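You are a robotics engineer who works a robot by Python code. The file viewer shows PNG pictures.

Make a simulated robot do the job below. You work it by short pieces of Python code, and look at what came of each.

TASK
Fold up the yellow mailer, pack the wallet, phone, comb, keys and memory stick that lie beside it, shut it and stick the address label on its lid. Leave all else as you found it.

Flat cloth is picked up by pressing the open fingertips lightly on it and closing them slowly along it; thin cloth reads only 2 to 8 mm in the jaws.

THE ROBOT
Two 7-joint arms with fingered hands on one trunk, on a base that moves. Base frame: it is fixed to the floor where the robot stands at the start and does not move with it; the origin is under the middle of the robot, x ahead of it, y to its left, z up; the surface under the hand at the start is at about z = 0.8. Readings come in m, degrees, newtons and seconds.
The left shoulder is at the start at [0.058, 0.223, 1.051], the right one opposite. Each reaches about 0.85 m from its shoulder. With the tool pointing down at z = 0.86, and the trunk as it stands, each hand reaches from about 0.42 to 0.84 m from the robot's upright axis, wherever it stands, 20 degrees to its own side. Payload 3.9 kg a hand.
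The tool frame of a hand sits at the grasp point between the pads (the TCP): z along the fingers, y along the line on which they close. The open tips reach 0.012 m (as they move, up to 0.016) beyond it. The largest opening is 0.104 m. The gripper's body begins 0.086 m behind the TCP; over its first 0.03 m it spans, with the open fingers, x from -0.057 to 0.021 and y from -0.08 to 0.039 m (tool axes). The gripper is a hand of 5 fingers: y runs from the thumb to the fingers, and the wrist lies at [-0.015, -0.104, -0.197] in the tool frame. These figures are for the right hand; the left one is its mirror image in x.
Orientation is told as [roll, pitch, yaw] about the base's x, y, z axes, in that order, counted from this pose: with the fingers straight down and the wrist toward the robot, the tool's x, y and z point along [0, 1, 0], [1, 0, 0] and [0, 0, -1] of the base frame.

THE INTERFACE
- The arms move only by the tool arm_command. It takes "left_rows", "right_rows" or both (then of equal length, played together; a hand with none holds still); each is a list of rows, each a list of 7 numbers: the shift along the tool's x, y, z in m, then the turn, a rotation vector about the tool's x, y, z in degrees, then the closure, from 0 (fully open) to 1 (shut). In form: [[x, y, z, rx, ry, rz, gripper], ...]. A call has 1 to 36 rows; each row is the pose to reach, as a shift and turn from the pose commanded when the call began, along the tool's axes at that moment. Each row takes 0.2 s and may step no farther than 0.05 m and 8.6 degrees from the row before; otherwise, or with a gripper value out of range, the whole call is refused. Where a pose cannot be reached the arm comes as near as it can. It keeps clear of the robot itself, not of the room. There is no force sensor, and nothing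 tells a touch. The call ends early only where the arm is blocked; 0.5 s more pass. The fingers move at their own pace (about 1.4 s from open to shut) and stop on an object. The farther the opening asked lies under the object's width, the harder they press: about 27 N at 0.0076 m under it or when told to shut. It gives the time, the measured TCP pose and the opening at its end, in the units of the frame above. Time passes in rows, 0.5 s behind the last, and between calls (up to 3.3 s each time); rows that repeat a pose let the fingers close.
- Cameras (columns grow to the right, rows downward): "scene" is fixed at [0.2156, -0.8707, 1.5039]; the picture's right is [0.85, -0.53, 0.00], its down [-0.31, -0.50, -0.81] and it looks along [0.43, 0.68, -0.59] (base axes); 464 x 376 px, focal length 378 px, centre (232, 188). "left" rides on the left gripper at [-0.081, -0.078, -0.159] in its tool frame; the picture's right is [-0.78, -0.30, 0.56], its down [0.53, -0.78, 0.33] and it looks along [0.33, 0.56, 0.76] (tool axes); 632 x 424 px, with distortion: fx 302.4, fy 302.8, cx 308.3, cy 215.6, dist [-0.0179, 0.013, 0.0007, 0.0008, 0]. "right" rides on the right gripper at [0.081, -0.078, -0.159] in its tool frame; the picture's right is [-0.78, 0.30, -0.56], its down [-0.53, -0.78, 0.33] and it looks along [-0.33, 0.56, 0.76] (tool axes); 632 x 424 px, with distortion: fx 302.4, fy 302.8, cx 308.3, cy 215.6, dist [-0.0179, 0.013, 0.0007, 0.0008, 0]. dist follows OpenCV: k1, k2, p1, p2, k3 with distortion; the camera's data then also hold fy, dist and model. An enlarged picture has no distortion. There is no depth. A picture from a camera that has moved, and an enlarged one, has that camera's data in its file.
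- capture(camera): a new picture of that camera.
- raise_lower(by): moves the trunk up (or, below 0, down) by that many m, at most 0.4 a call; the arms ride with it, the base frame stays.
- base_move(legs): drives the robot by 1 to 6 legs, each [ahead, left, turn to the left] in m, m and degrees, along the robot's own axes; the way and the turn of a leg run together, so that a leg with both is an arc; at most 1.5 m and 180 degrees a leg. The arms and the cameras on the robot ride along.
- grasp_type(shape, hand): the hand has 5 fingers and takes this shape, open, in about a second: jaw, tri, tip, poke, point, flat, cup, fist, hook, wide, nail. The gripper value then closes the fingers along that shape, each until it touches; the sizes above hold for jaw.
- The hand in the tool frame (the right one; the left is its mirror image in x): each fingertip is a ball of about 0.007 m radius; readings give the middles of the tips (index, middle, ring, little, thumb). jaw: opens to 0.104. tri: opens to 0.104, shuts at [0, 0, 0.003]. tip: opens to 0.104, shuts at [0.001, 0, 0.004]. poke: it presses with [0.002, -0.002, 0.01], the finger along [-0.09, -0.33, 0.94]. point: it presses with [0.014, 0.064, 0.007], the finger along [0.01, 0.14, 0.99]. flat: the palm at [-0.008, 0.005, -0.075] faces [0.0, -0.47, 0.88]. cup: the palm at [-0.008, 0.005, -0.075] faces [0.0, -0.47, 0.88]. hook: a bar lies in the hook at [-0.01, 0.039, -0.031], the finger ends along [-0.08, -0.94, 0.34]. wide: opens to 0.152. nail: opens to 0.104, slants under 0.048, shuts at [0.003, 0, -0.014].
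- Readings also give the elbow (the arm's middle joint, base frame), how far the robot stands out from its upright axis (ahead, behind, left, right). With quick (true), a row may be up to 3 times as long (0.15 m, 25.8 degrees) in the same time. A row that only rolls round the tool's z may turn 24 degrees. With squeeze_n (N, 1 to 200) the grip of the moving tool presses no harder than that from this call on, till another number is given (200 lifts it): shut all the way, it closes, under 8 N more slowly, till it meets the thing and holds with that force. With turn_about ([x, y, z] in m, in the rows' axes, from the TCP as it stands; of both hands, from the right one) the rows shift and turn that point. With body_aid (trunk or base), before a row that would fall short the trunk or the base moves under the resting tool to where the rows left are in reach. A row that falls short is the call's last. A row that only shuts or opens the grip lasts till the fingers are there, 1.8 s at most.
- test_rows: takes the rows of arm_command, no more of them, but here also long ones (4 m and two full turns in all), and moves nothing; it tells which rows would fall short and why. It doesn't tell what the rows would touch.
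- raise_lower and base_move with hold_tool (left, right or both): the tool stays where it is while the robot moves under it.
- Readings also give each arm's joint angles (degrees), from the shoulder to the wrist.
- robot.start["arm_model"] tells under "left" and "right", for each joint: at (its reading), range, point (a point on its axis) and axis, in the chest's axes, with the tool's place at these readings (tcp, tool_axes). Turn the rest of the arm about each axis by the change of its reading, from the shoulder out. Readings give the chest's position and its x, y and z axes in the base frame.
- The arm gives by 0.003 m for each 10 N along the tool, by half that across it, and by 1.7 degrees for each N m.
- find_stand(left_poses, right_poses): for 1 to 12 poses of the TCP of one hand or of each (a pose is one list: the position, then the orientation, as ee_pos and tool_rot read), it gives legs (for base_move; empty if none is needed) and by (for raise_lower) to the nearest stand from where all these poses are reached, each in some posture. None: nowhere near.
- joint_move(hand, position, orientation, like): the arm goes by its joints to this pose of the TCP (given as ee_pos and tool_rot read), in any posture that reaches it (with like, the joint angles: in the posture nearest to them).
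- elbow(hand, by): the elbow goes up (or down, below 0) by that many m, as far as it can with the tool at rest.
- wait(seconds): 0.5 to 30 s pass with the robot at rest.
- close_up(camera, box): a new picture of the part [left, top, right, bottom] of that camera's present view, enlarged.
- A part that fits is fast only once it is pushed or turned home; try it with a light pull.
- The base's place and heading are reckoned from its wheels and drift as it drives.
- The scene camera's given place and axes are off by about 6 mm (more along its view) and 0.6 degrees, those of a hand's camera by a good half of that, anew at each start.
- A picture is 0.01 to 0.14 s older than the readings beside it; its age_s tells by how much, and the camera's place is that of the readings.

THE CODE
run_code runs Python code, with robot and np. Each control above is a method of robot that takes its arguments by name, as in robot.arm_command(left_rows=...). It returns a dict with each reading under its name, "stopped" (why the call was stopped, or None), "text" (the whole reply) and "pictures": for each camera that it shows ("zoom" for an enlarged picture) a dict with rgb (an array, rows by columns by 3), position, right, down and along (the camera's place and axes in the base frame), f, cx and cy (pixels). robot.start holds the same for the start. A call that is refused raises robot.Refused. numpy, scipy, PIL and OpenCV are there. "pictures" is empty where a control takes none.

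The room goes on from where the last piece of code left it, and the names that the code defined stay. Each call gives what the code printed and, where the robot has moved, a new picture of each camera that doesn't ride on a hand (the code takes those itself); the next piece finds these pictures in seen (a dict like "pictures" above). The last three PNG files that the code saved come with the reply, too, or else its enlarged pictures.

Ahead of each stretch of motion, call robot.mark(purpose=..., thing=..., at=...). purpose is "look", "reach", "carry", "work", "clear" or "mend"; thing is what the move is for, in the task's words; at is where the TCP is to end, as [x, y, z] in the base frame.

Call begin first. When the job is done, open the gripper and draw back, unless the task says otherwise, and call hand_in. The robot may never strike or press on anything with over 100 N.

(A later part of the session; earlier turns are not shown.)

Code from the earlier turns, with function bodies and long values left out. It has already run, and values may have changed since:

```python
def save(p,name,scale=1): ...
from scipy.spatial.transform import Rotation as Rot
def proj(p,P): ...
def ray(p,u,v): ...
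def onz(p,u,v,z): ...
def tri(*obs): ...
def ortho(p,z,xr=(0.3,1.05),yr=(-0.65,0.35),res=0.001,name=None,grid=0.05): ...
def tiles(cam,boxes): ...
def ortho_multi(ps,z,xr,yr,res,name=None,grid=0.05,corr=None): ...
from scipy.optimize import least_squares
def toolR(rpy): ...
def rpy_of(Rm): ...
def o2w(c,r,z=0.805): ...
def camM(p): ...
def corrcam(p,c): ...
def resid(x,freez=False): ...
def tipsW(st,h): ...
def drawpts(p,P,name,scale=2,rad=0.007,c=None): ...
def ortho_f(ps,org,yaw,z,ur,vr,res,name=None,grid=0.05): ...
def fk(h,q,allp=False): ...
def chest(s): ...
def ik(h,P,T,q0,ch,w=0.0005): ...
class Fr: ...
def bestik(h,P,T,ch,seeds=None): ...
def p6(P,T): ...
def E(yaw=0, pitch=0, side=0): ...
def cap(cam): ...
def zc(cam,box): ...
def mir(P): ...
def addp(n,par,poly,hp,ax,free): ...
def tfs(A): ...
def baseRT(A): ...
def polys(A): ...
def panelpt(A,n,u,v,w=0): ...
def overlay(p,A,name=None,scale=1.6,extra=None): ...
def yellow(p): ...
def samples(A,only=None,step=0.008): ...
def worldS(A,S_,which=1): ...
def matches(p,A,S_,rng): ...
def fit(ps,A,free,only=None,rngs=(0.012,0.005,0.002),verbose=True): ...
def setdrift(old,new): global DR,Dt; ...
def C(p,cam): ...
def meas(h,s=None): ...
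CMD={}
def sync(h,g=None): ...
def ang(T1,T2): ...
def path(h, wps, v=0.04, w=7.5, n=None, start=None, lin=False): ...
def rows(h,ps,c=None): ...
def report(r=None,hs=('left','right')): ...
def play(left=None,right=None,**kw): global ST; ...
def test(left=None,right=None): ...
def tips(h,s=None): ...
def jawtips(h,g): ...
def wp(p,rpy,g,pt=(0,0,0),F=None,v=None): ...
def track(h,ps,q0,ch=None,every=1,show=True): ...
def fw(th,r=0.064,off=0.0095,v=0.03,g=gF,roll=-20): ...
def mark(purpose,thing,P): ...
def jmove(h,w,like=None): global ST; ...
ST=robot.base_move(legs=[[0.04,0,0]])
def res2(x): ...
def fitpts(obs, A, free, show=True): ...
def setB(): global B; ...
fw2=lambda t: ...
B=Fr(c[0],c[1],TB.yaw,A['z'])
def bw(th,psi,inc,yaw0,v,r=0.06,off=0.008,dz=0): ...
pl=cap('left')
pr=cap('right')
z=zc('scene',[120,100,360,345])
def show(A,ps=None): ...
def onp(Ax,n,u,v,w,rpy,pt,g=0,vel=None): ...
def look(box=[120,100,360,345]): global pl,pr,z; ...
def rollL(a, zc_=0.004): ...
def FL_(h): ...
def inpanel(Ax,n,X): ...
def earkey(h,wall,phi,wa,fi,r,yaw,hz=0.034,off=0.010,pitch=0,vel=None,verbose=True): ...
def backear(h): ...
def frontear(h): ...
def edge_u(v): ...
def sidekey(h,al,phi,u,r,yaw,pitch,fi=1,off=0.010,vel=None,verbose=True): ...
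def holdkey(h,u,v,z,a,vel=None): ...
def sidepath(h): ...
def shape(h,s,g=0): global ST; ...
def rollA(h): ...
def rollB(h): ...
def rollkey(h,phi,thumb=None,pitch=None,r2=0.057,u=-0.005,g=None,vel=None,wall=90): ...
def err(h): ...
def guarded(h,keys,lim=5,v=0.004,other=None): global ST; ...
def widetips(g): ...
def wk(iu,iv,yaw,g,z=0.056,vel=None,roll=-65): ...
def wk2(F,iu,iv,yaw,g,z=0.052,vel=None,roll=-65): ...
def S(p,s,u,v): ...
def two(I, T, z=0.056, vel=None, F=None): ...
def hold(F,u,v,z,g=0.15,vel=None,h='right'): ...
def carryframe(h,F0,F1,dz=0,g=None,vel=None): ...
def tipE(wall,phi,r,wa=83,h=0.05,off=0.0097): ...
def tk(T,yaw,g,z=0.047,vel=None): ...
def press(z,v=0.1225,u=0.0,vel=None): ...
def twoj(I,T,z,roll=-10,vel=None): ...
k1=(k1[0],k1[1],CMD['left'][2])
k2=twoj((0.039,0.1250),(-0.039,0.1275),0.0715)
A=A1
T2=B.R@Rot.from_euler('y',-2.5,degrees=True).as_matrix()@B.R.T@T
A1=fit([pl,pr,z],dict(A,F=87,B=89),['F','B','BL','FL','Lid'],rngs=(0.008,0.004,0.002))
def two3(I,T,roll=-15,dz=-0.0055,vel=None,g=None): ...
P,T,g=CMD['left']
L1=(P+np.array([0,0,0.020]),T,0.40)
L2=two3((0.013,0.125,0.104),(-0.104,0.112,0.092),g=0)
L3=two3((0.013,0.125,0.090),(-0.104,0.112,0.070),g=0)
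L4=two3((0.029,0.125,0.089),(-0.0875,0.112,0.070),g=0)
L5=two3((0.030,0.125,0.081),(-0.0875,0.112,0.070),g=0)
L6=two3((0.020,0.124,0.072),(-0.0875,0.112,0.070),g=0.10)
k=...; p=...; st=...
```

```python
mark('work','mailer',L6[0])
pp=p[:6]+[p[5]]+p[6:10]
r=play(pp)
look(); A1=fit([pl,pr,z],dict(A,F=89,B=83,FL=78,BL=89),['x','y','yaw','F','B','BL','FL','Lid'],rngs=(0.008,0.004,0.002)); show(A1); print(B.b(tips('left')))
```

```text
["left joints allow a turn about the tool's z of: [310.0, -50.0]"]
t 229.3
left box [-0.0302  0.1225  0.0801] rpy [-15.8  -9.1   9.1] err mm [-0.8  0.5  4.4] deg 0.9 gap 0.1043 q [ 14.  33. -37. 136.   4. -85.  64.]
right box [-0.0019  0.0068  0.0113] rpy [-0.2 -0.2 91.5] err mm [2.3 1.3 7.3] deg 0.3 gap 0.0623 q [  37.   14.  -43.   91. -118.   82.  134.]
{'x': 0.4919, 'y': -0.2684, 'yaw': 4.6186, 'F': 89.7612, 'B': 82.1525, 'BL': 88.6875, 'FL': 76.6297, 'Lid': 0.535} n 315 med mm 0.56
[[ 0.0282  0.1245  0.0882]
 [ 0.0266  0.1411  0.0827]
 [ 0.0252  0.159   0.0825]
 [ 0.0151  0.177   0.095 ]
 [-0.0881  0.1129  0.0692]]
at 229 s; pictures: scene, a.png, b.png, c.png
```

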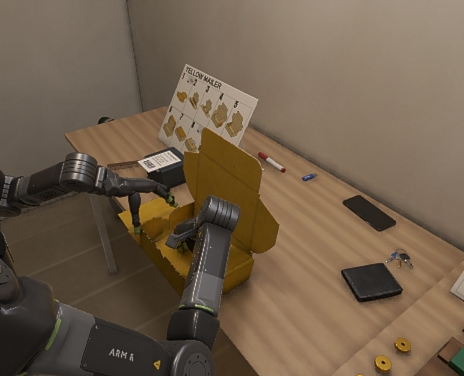

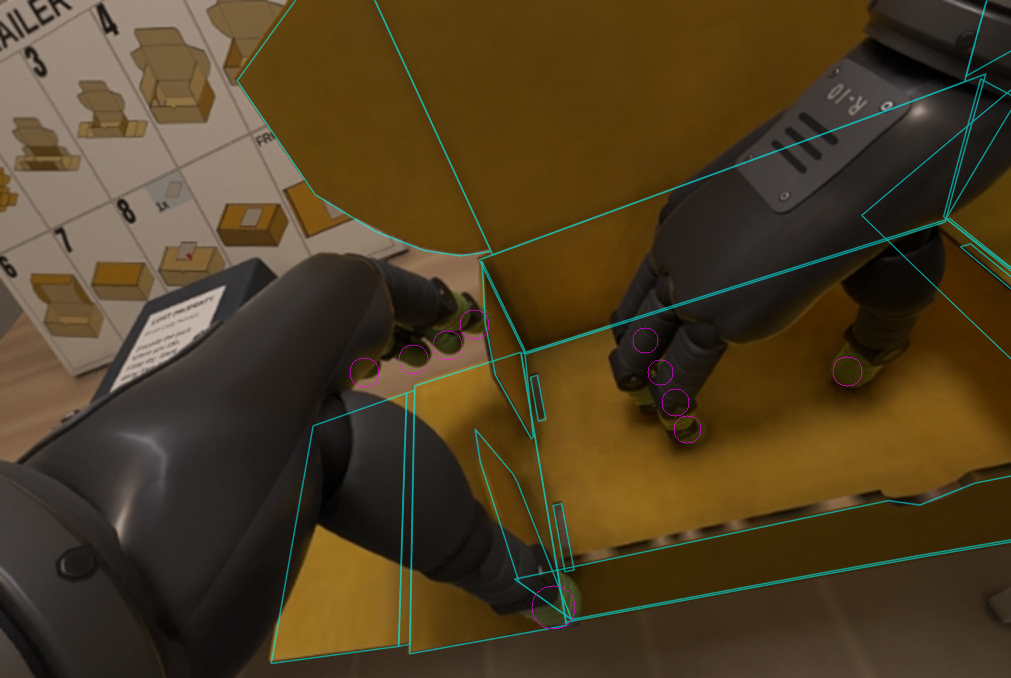

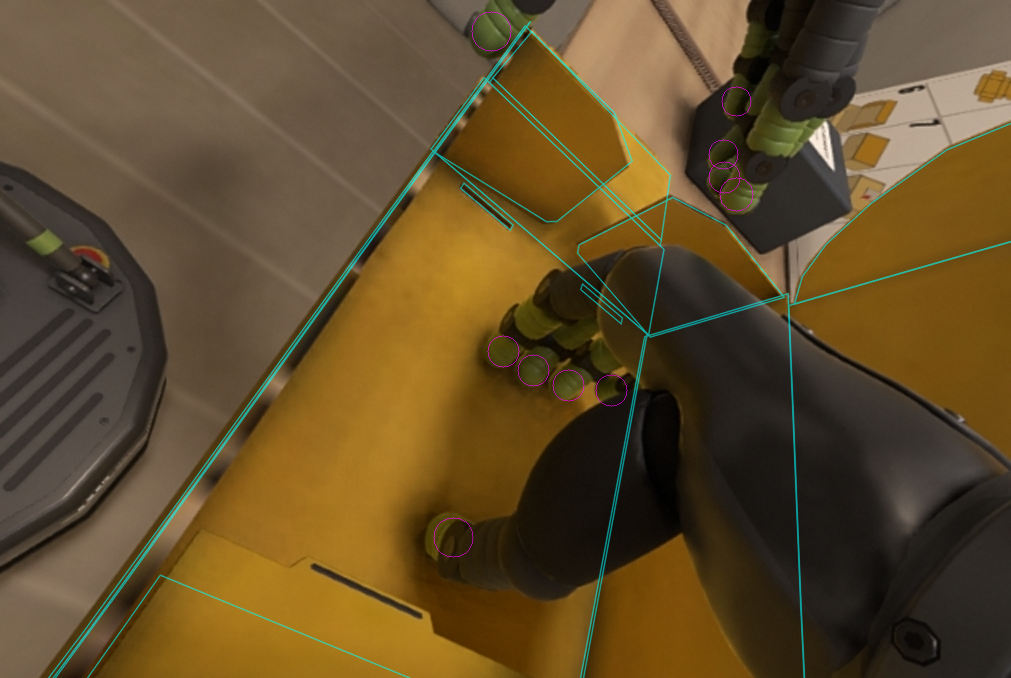

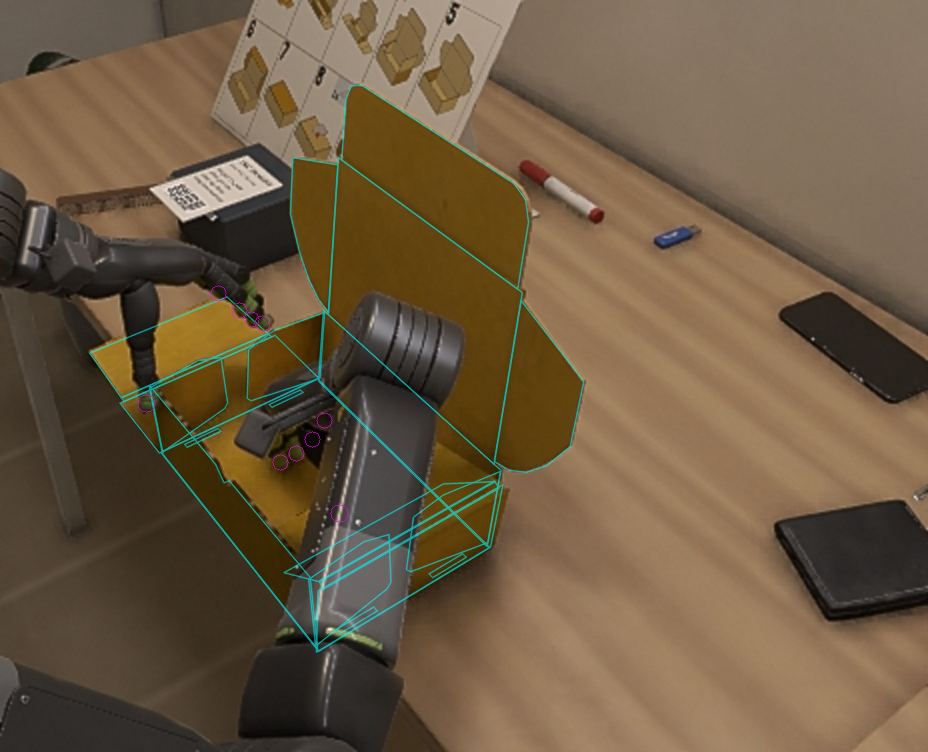

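```python
A=A1
L5=two3((0.030,0.1255,0.081),(-0.0875,0.112,0.071),g=0)
L6=two3((0.020,0.125,0.073),(-0.0875,0.112,0.071),g=0.10)
p=path('left',[L5],n=2); p+=path('left',[L6],n=3,start=p[-1])
r=play(p)
look(); A1=fit([pl,pr,z],dict(A,F=90,B=89),['x','y','yaw','F','B','BL','FL','Lid'],rngs=(0.008,0.004,0.002)); show(A1); print(B.b(tips('left')))
```

```text
["left joints allow a turn about the tool's z of: [260.0, -30.0]"]
t 231.3
left box [-0.0346  0.1224  0.0723] rpy [-15.5  -0.9  10. ] err mm [-0.9  0.3  4.1] deg 0.5 gap 0.0963 q [ 17.  32. -35. 134.  12. -91.  64.]
right box [-0.0015  0.0073  0.0106] rpy [-0.3 -0.3 91.4] err mm [2.8 1.8 6.6] deg 0.5 gap 0.0645 q [  37.   14.  -42.   91. -118.   82.  134.]
{'x': 0.4945, 'y': -0.2716, 'yaw': 3.5007, 'F': 90.6772, 'B': 88.2408, 'BL': 90.9684, 'FL': 60.0288, 'Lid': 5.4832} n 84 med mm 0.92
[[ 0.0151  0.1241  0.0689]
 [ 0.017   0.1416  0.0663]
 [ 0.0139  0.1582  0.0658]
 [ 0.0098  0.1774  0.078 ]
 [-0.0881  0.1129  0.0674]]
at 231 s; pictures: scene, a.png, b.png, c.png
```

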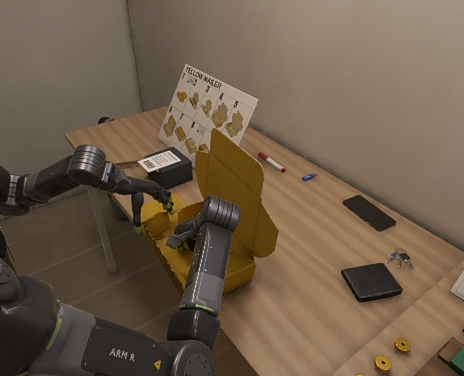

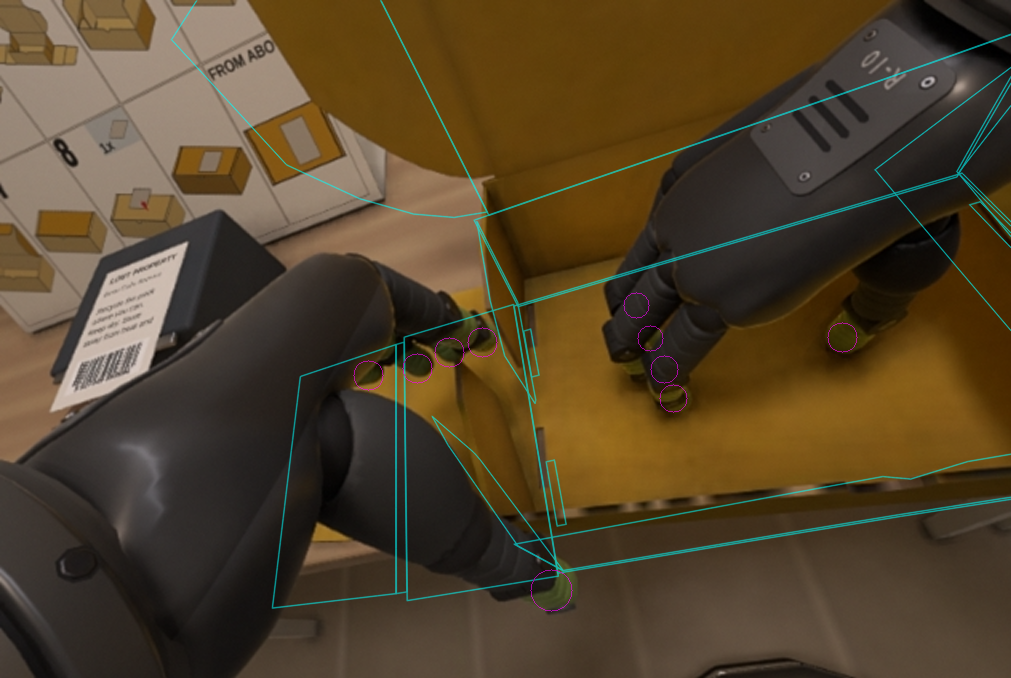

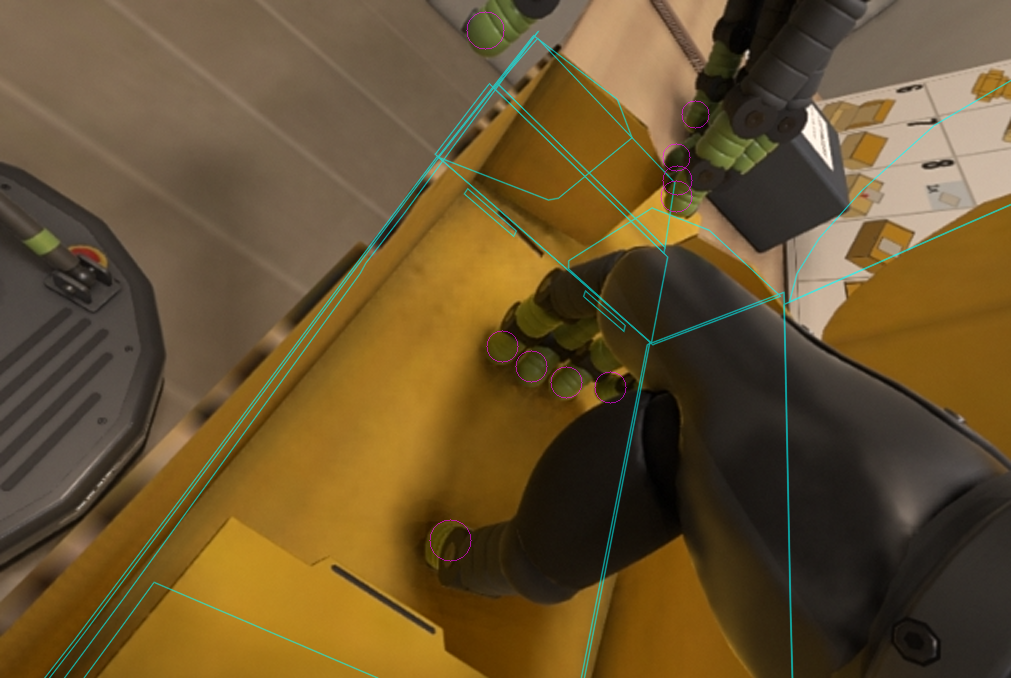

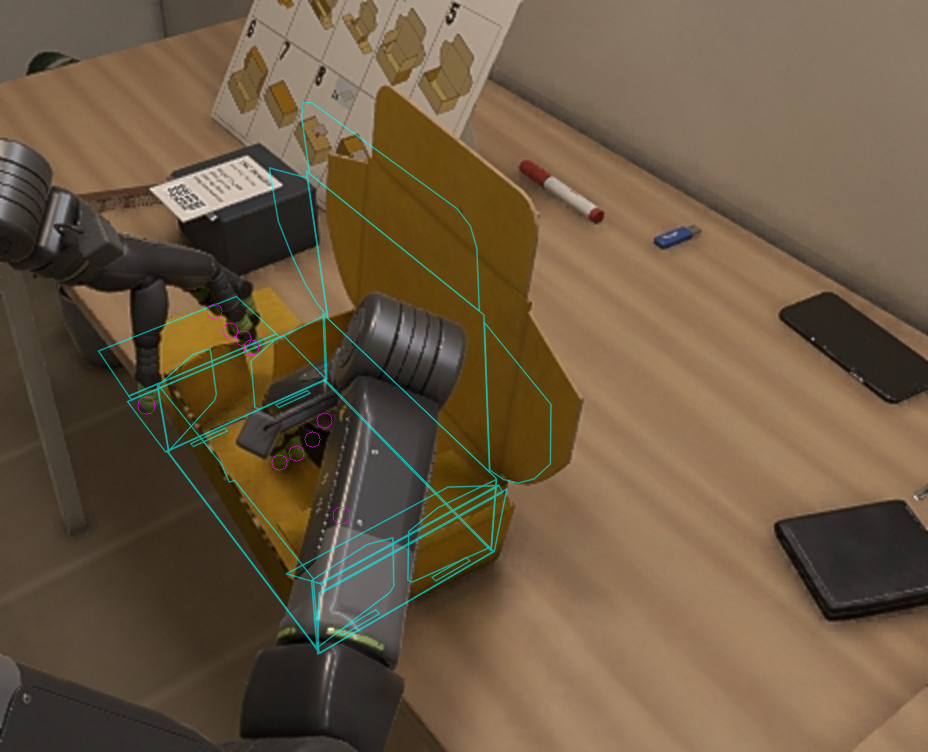

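```python
obs=[(pl,1.6,(484,180),'B',0.1545,0.1225),(pl,1.6,(524,279),'base',0.0787,0.1225),(pl,1.6,(540,428),'base',-0.0255,0.119),(pr,1.6,(541,254),'base',-0.0255,0.119),(pr,1.6,(557,47),'F',-0.1565,0.1225),(z,2,(329,152),'DL',0.279,0.183),(z,2,(268,288),'IL',0.073,0.286),(z,2,(582,401),'DR',0.279,-0.183)]
A1=fitpts(obs,dict(A,yaw=-1,F=82,B=82,FL=78,BL=89,Lid=0),['x','y','yaw','F','B'])
A1=fit([pl,pr,z],A1,['x','y','yaw','F','B','BL','FL','Lid'],rngs=(0.006,0.004,0.002))
A=A1; setB(); show(A); report(); print(B.b(tips('right'))); print(B.b(tips('left'))); print([round(edge_u(v),3) for v in(-0.125,0,0.125,0.2,0.286)])
```

```text
{'x': 0.5025, 'y': -0.2708, 'yaw': -1.7081, 'F': 83.2016, 'B': 83.113} res mm [ 0.6  2.9 -0.1 -0.2  0.3 -0.2  0.7  0.   1.4 -1.5  0.2  2.   0.9 -0.2  0.7 -1. ]
{'x': 0.5032, 'y': -0.27, 'yaw': -1.7004, 'F': 83.6136, 'B': 83.2749, 'BL': 88.5065, 'FL': 77.5963, 'Lid': 0.4624} n 251 med mm 0.46
left box [-0.0582  0.1191  0.0723] rpy [-15.5  -0.9  16.5] err mm [-0.9  0.2  4.1] deg 0.5 gap 0.0963 q [ 17.  32. -35. 134.  12. -91.  64.]
right box [-0.0123  0.0085  0.0106] rpy [-0.3 -0.3 97.9] err mm [2.5 2.1 6.6] deg 0.5 gap 0.0645 q [  37.   14.  -42.   91. -118.   82.  134.]
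[[-0.0232  0.0483  0.0063]
 [-0.0071  0.0494  0.0077]
 [ 0.0099  0.053   0.0116]
 [ 0.0236  0.0567  0.0242]
 [-0.0062 -0.0319  0.0076]]
[[-0.009   0.1264  0.0689]
 [-0.0091  0.144   0.0663]
 [-0.014   0.1601  0.0658]
 [-0.0202  0.1787  0.078 ]
 [-0.1103  0.1036  0.0674]]
[np.float64(-0.049), np.float64(-0.061), np.float64(-0.073), np.float64(-0.08), np.float64(-0.088)]
at 231 s; pictures: a.png, b.png, c.png
```

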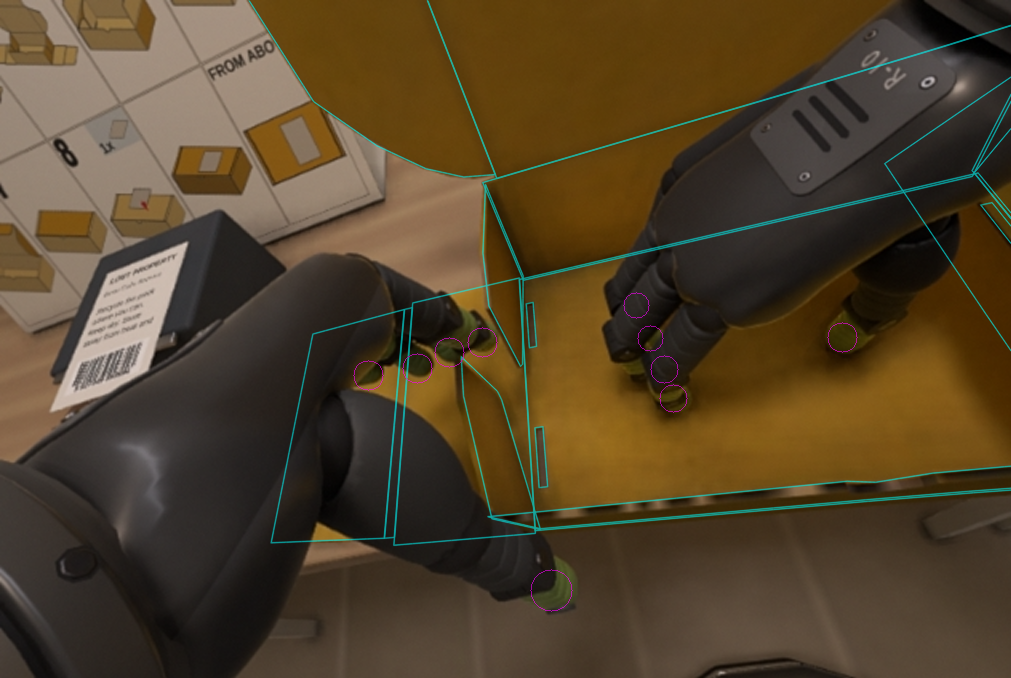

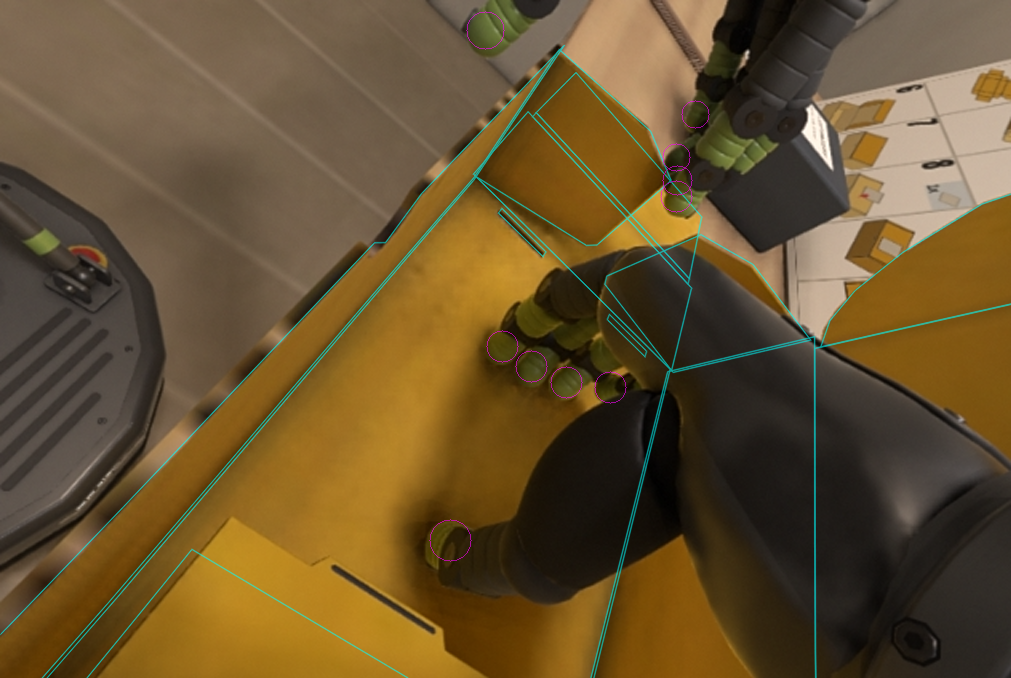

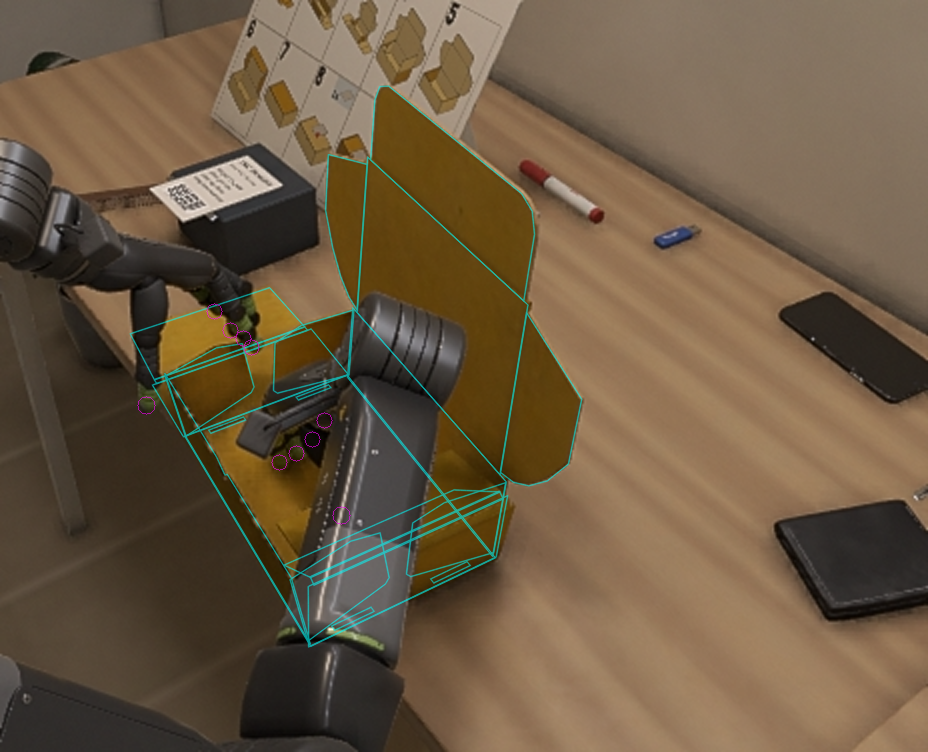

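```python
def wt(g):
    gap=0.152*(1-g); y=gap/2+0.006; zz=np.interp(gap,[0.104,0.12,0.1326,0.142,0.152],[0.003,-0.001,-0.0055,-0.009,-0.014])
    return np.array([[-0.0055,y,zz],[0.001,-y,zz+0.001]])
def wide3(I,T,g,roll=-18,dz=-0.0045,vel=None):
    I=np.array(I,float);T=np.array(T,float); t=wt(g); e=(I-T)/np.linalg.norm(I-T)
    f=lambda x:(lambda d:d/np.linalg.norm(d)-e)(toolR((roll,x[0],x[1]))@(t[0]-t[1]))
    s=least_squares(f,[0,0]); return wp(I+[0,0,dz],(roll,s.x[0],s.x[1]),g,t[0],v=vel)
gw=1-0.126/0.152
print([B.b(panelpt(A,'BL',0.1545-0.004*r_/0.05,0.1225+r_,-0.00135)).round(4).tolist() for r_ in(0.02,0.04,0.05)])
H=wide3((0.047,0.1248,0.094),(-0.090,0.110,0.100),gw)
P,T,g=CMD['left']; up=(P+np.array([0.004,0,0.026]),T,0.0); H0=(H[0]+np.array([0,0,0.012]),H[1],0.0)
print(B.b(H[0]),rpy_of(B.R.T@H[1]))
mark('mend','mailer',H[0])
r=play(path('left',[up,H0],v=0.025))
shape('left','wide')
r=play(path('left',[H],n=3))
look(); show(A); print(B.b(tips('left')),ST['left_fingertips'])
```

```text
[[0.0675, 0.1236, 0.0752], [0.0475, 0.1241, 0.076], [0.0375, 0.1244, 0.0764]]
[-0.022   0.1187  0.0893] [-18.       3.7241   8.6043]
["left joints allow a turn about the tool's z of: [230.0, -30.0]"]
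t 232.5
left box [-0.0205  0.1198  0.106 ] rpy [-18.8   3.5   8.7] err mm [1.5 1.1 4.7] deg 0.8 gap 0.1016 q [ 26.  31. -28. 127.  31. -92.  55.]
right box [-0.0123  0.0085  0.0106] rpy [-0.3 -0.3 97.9] err mm [2.5 2.1 6.6] deg 0.5 gap 0.0645 q [  37.   14.  -43.   91. -118.   82.  134.]
t 233.4 None [[-0.0063, 0.0825, -0.0137], [0.0105, 0.0807, -0.0116], [0.0283, 0.0798, -0.0134], [0.0437, 0.0707, -0.0309], [-0.0008, -0.0833, -0.0139]]
["left joints allow a turn about the tool's z of: [230.0, -100.0]"]
t 234.5
left box [-0.0211  0.1196  0.0946] rpy [-18.8   3.4   8.8] err mm [0.9 0.9 5.3] deg 0.9 gap 0.1296 q [ 24.  31. -29. 126.  29. -89.  55.]
right box [-0.0123  0.0085  0.0106] rpy [-0.3 -0.3 98. ] err mm [2.5 2.1 6.6] deg 0.5 gap 0.0645 q [  37.   14.  -42.   91. -118.   82.  134.]
[[ 0.0489  0.1272  0.0961]
 [ 0.0475  0.1418  0.0903]
 [ 0.0447  0.1589  0.0883]
 [ 0.0375  0.1793  0.1024]
 [-0.0929  0.1106  0.1048]] [[-0.0048, 0.0701, -0.0043], [0.0109, 0.0713, -0.0036], [0.0279, 0.0713, -0.0073], [0.0436, 0.0665, -0.0273], [0.0001, -0.0728, -0.0063]]
at 235 s; pictures: scene, a.png, b.png, c.png
```

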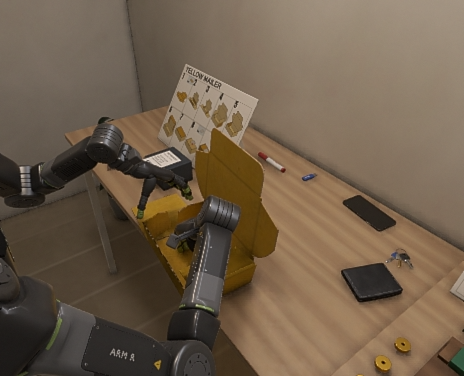

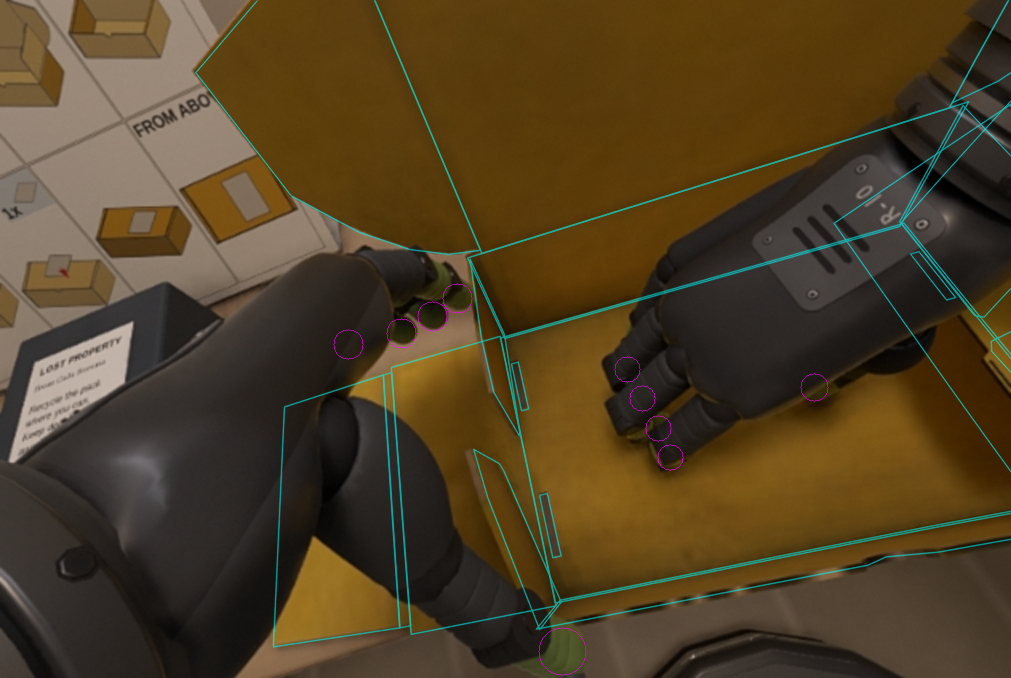

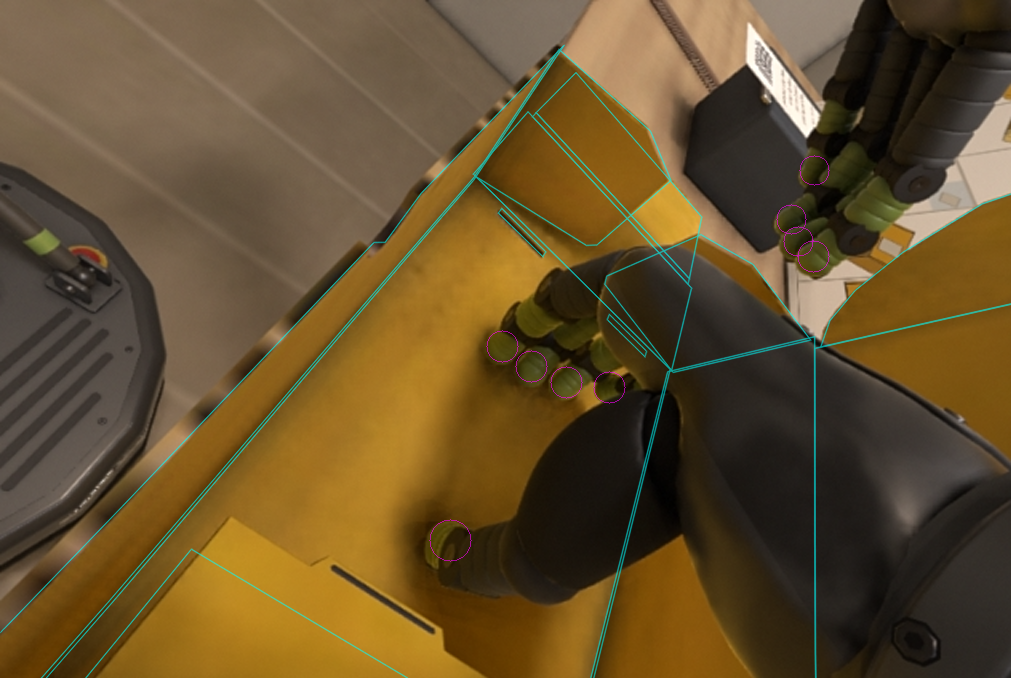

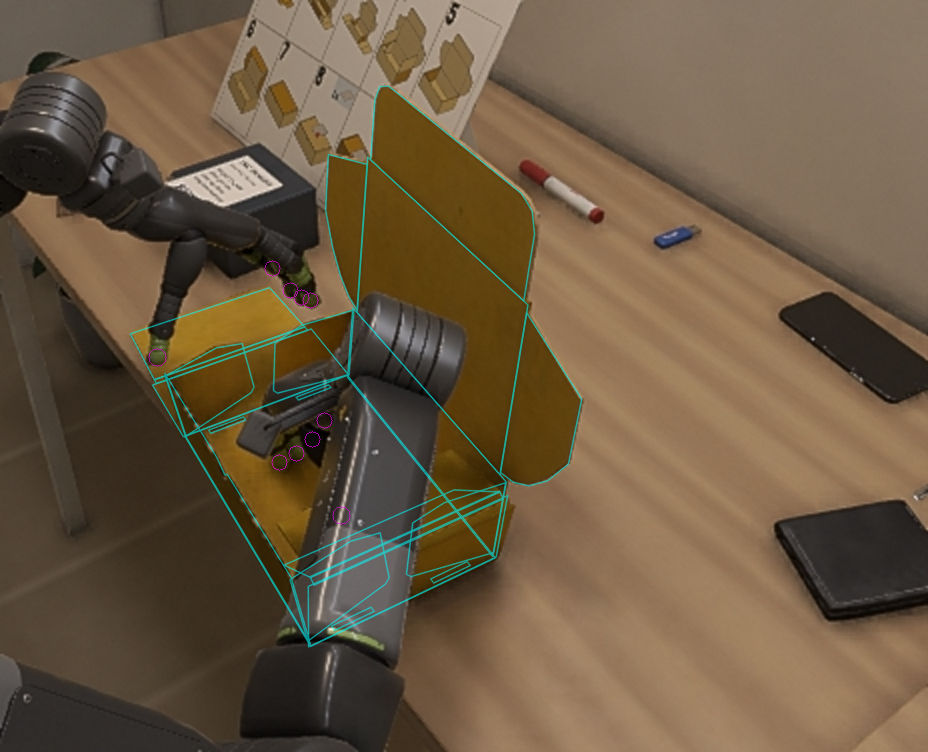

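```python
def shift(c,d,g=None,vel=None): return (c[0]+B.R@np.array(d,float),c[1],c[2] if g is None else g)+((vel,) if vel else ())
k1=shift(CMD['left'],(0.000,-0.0027,-0.0135)); k2=shift(k1,(-0.008,-0.0003,-0.0075))
p=path('left',[k1],n=2); p+=path('left',[k2],n=3,start=p[-1])
mark('work','mailer',k2[0])
r=play(p)
look(); A1=fit([pl,pr,z],dict(A,B=89),['x','y','yaw','F','B','BL','FL','Lid'],rngs=(0.008,0.004,0.002)); show(A1); print(B.b(tips('left')),ST['left_fingertips'])
```

```text
["left joints allow a turn about the tool's z of: [230.0, -40.0]"]
t 236.1
left box [-0.0305  0.1163  0.0748] rpy [-19.1   2.5   8.7] err mm [-0.5  0.6  6.5] deg 1.7 gap 0.125 q [ 21.  31. -30. 127.  26. -86.  55.]
right box [-0.0125  0.0085  0.0106] rpy [-0.3 -0.3 97.9] err mm [2.3 2.1 6.6] deg 0.5 gap 0.0645 q [  37.   14.  -42.   91. -118.   82.  134.]
{'x': 0.5024, 'y': -0.2703, 'yaw': -1.7017, 'F': 84.0966, 'B': 86.6081, 'BL': 89.8821, 'FL': 75.7886, 'Lid': 0.7891} n 300 med mm 0.42
[[ 0.0408  0.1215  0.0779]
 [ 0.0371  0.1381  0.0707]
 [ 0.0355  0.1555  0.0695]
 [ 0.0281  0.176   0.0834]
 [-0.1004  0.1064  0.0812]] [[-0.0074, 0.0711, -0.004], [0.0111, 0.0702, -0.0027], [0.0279, 0.0713, -0.0073], [0.0436, 0.0665, -0.0273], [-0.0004, -0.0708, -0.0034]]
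at 236 s; pictures: scene, a.png, b.png, c.png
```

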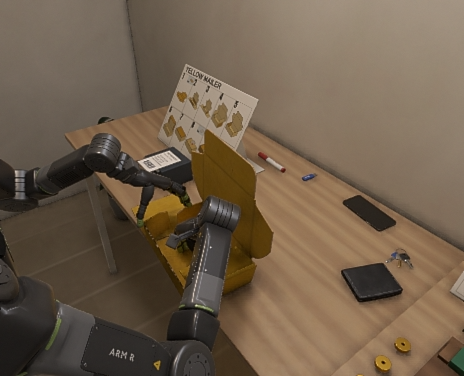

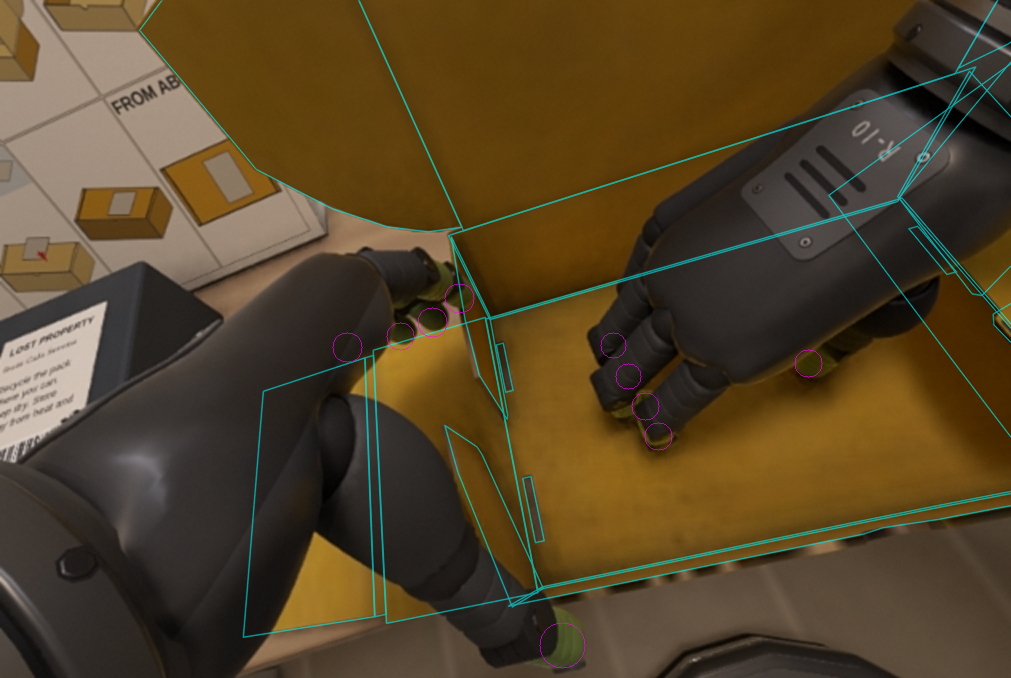

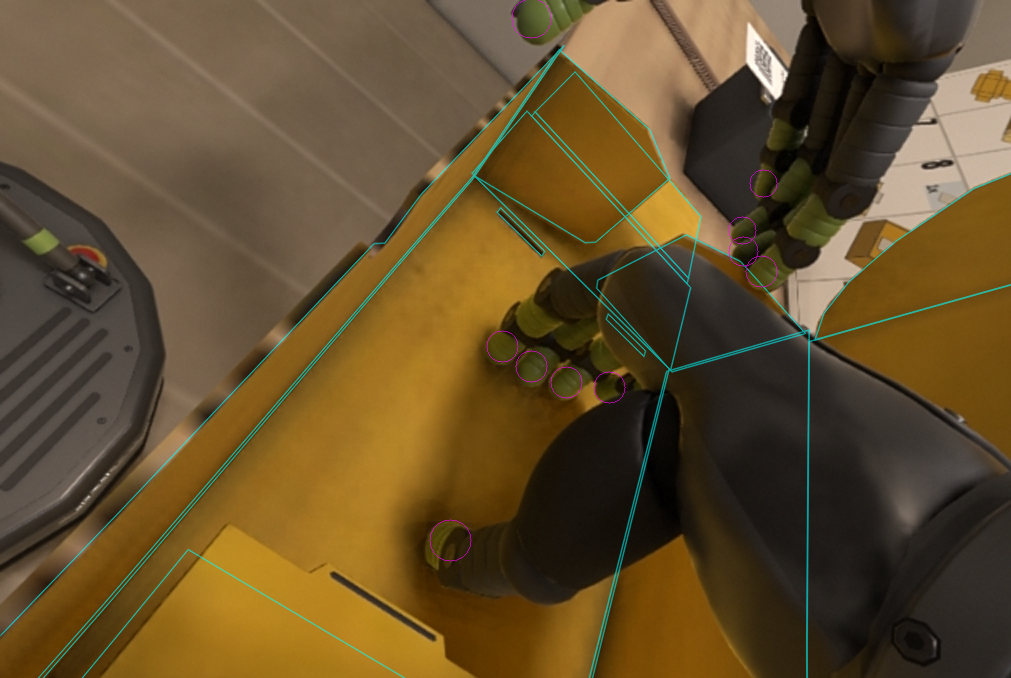

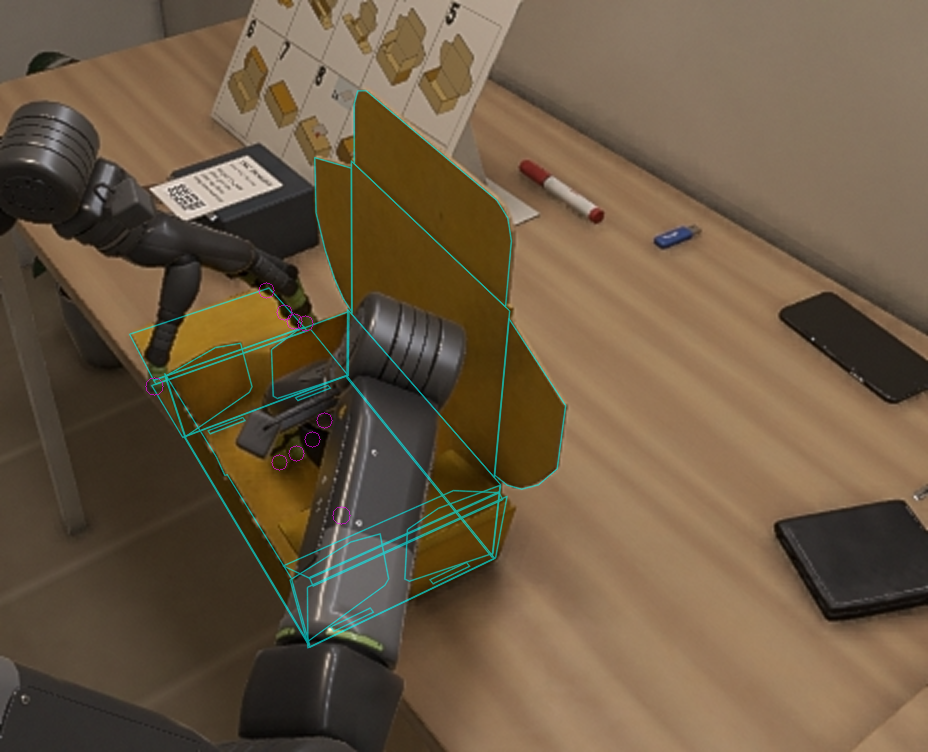

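```python
A=A1; setB()
def rotabout(c,piv,axis,deg,d=(0,0,0),g=None):
    Rr=Rot.from_rotvec(B.R@np.array(axis,float)*np.radians(deg)).as_matrix()
    return (piv+Rr@(c[0]-piv)+B.R@np.array(d,float),Rr@c[1],c[2] if g is None else g)
c=CMD['left']; piv=c[0]+c[1]@np.array(ST['left_fingertips'][0])
p=[rotabout(c,piv,(0,1,0),-13*s,np.array([-0.004,0.0005,-0.0015])*s) for s in np.linspace(0,1,6)[1:]]
q=track('left',p,ST['left_joint angles'],every=4)
r=play(p)
look(); A1=fit([pl,pr,z],dict(A,B=88,F=87),['x','y','yaw','F','B','BL','FL','Lid'],rngs=(0.008,0.004,0.002)); show(A1); print(B.b(tips('left')),ST['left_fingertips'])
```

```text
0 [ 19.  31. -31. 126.  23. -83.  55.] err 0.000 0.0 margin 18 elbow [-0.35  0.35  0.12] wrist [-0.14  0.18  0.25]
4 [ 10.  33. -31. 128.  12. -69.  55.] err 0.000 0.0 margin 16 elbow [-0.39  0.36  0.11] wrist [-0.17  0.18  0.21]
["left joints allow a turn about the tool's z of: [250.0, -60.0]"]
t 237.5
left box [-0.0301  0.1164  0.0585] rpy [-20.8  -9.9   8.7] err mm [ 1.  -0.2  7.7] deg 1.1 gap 0.1256 q [  9.  34. -30. 130.  13. -68.  55.]
right box [-0.0118  0.0088  0.0106] rpy [-0.4 -0.2 98. ] err mm [2.2 2.  6.6] deg 0.5 gap 0.0645 q [  37.   14.  -42.   91. -118.   82.  134.]
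{'x': 0.5025, 'y': -0.2699, 'yaw': -1.7423, 'F': 84.8301, 'B': 90.4196, 'BL': 87.1757, 'FL': 75.9071, 'Lid': 0.8042} n 279 med mm 0.49
[[ 0.0374  0.1234  0.0764]
 [ 0.0368  0.1381  0.0692]
 [ 0.0355  0.1554  0.0677]
 [ 0.0253  0.1759  0.0798]
 [-0.0997  0.1057  0.0507]] [[-0.0052, 0.0699, -0.0044], [0.0111, 0.0702, -0.0027], [0.0279, 0.0713, -0.0073], [0.0436, 0.0665, -0.0273], [-0.0016, -0.0707, -0.0041]]
at 237 s; pictures: scene, a.png, b.png, c.png
```

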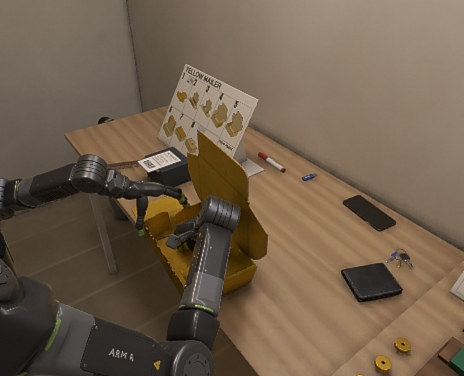

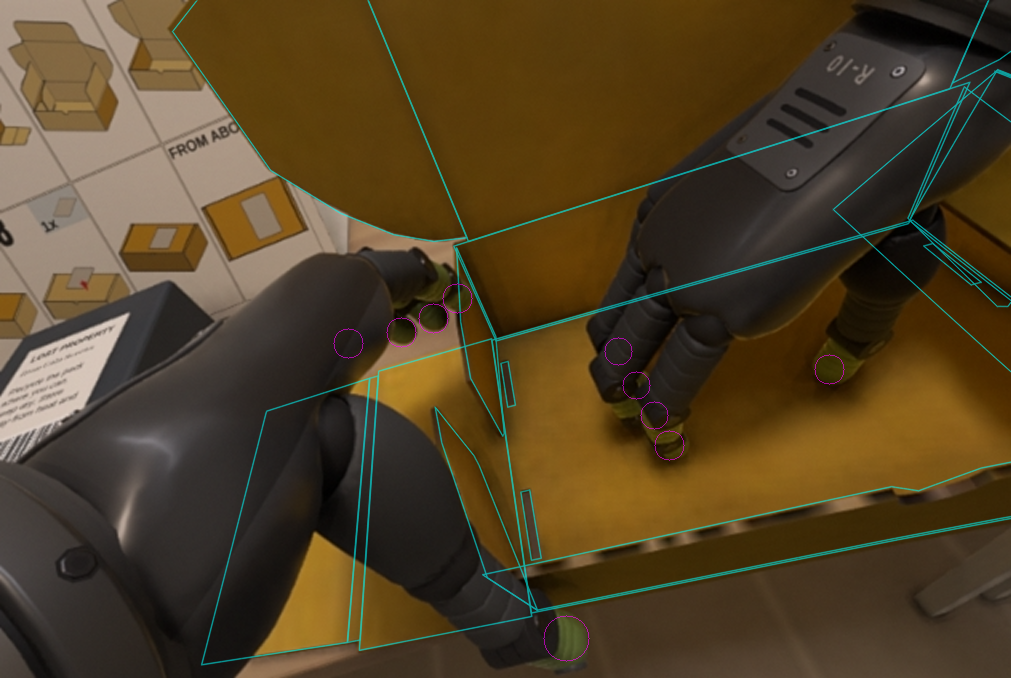

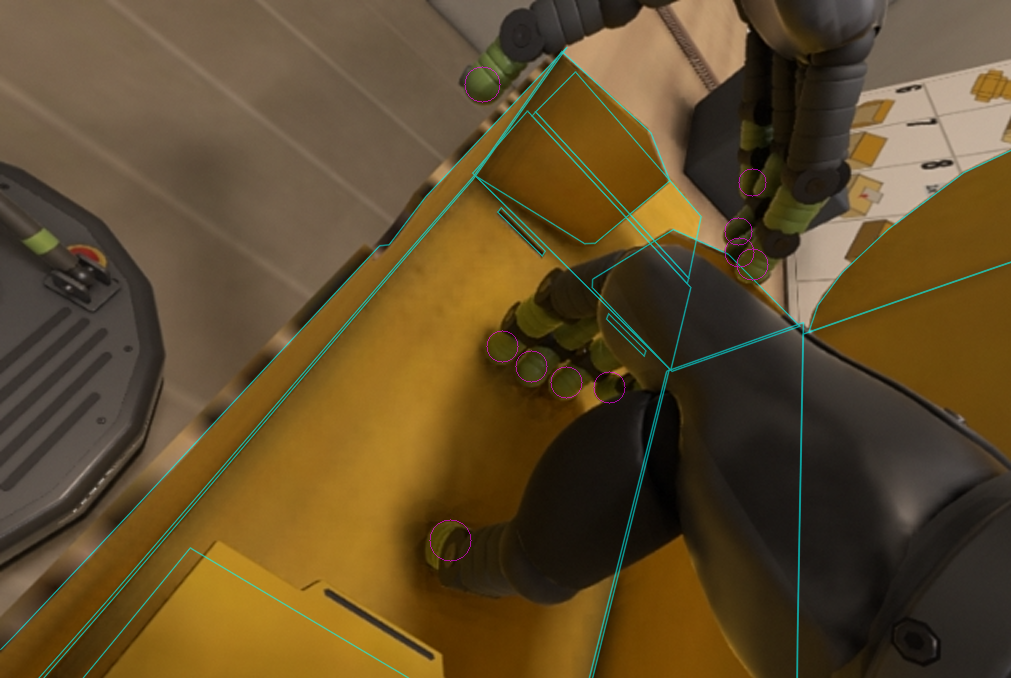

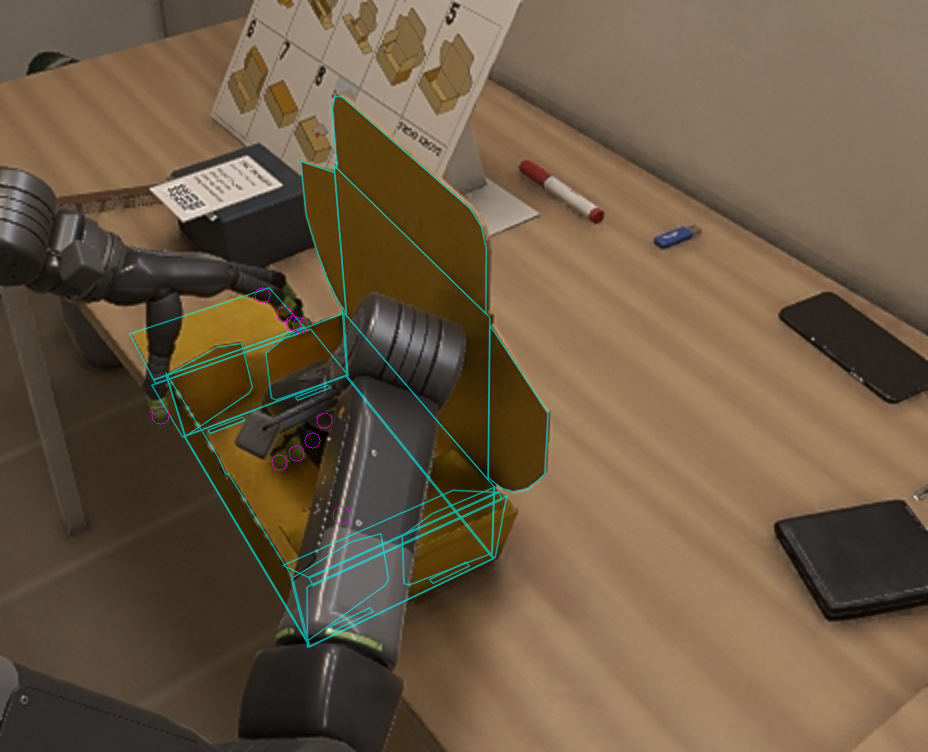

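```python
A=A1; setB()
z5=zc('right',[270,0,420,100]); save(z5,'a.png',1.5)
z4=zc('scene',[140,180,200,250]); save(z4,'b.png',1.5)
z3=zc('left',[260,320,416,424]); save(z3,'c.png',1.5)
```

```text
at 237 s; pictures: a.png, b.png, c.png
```

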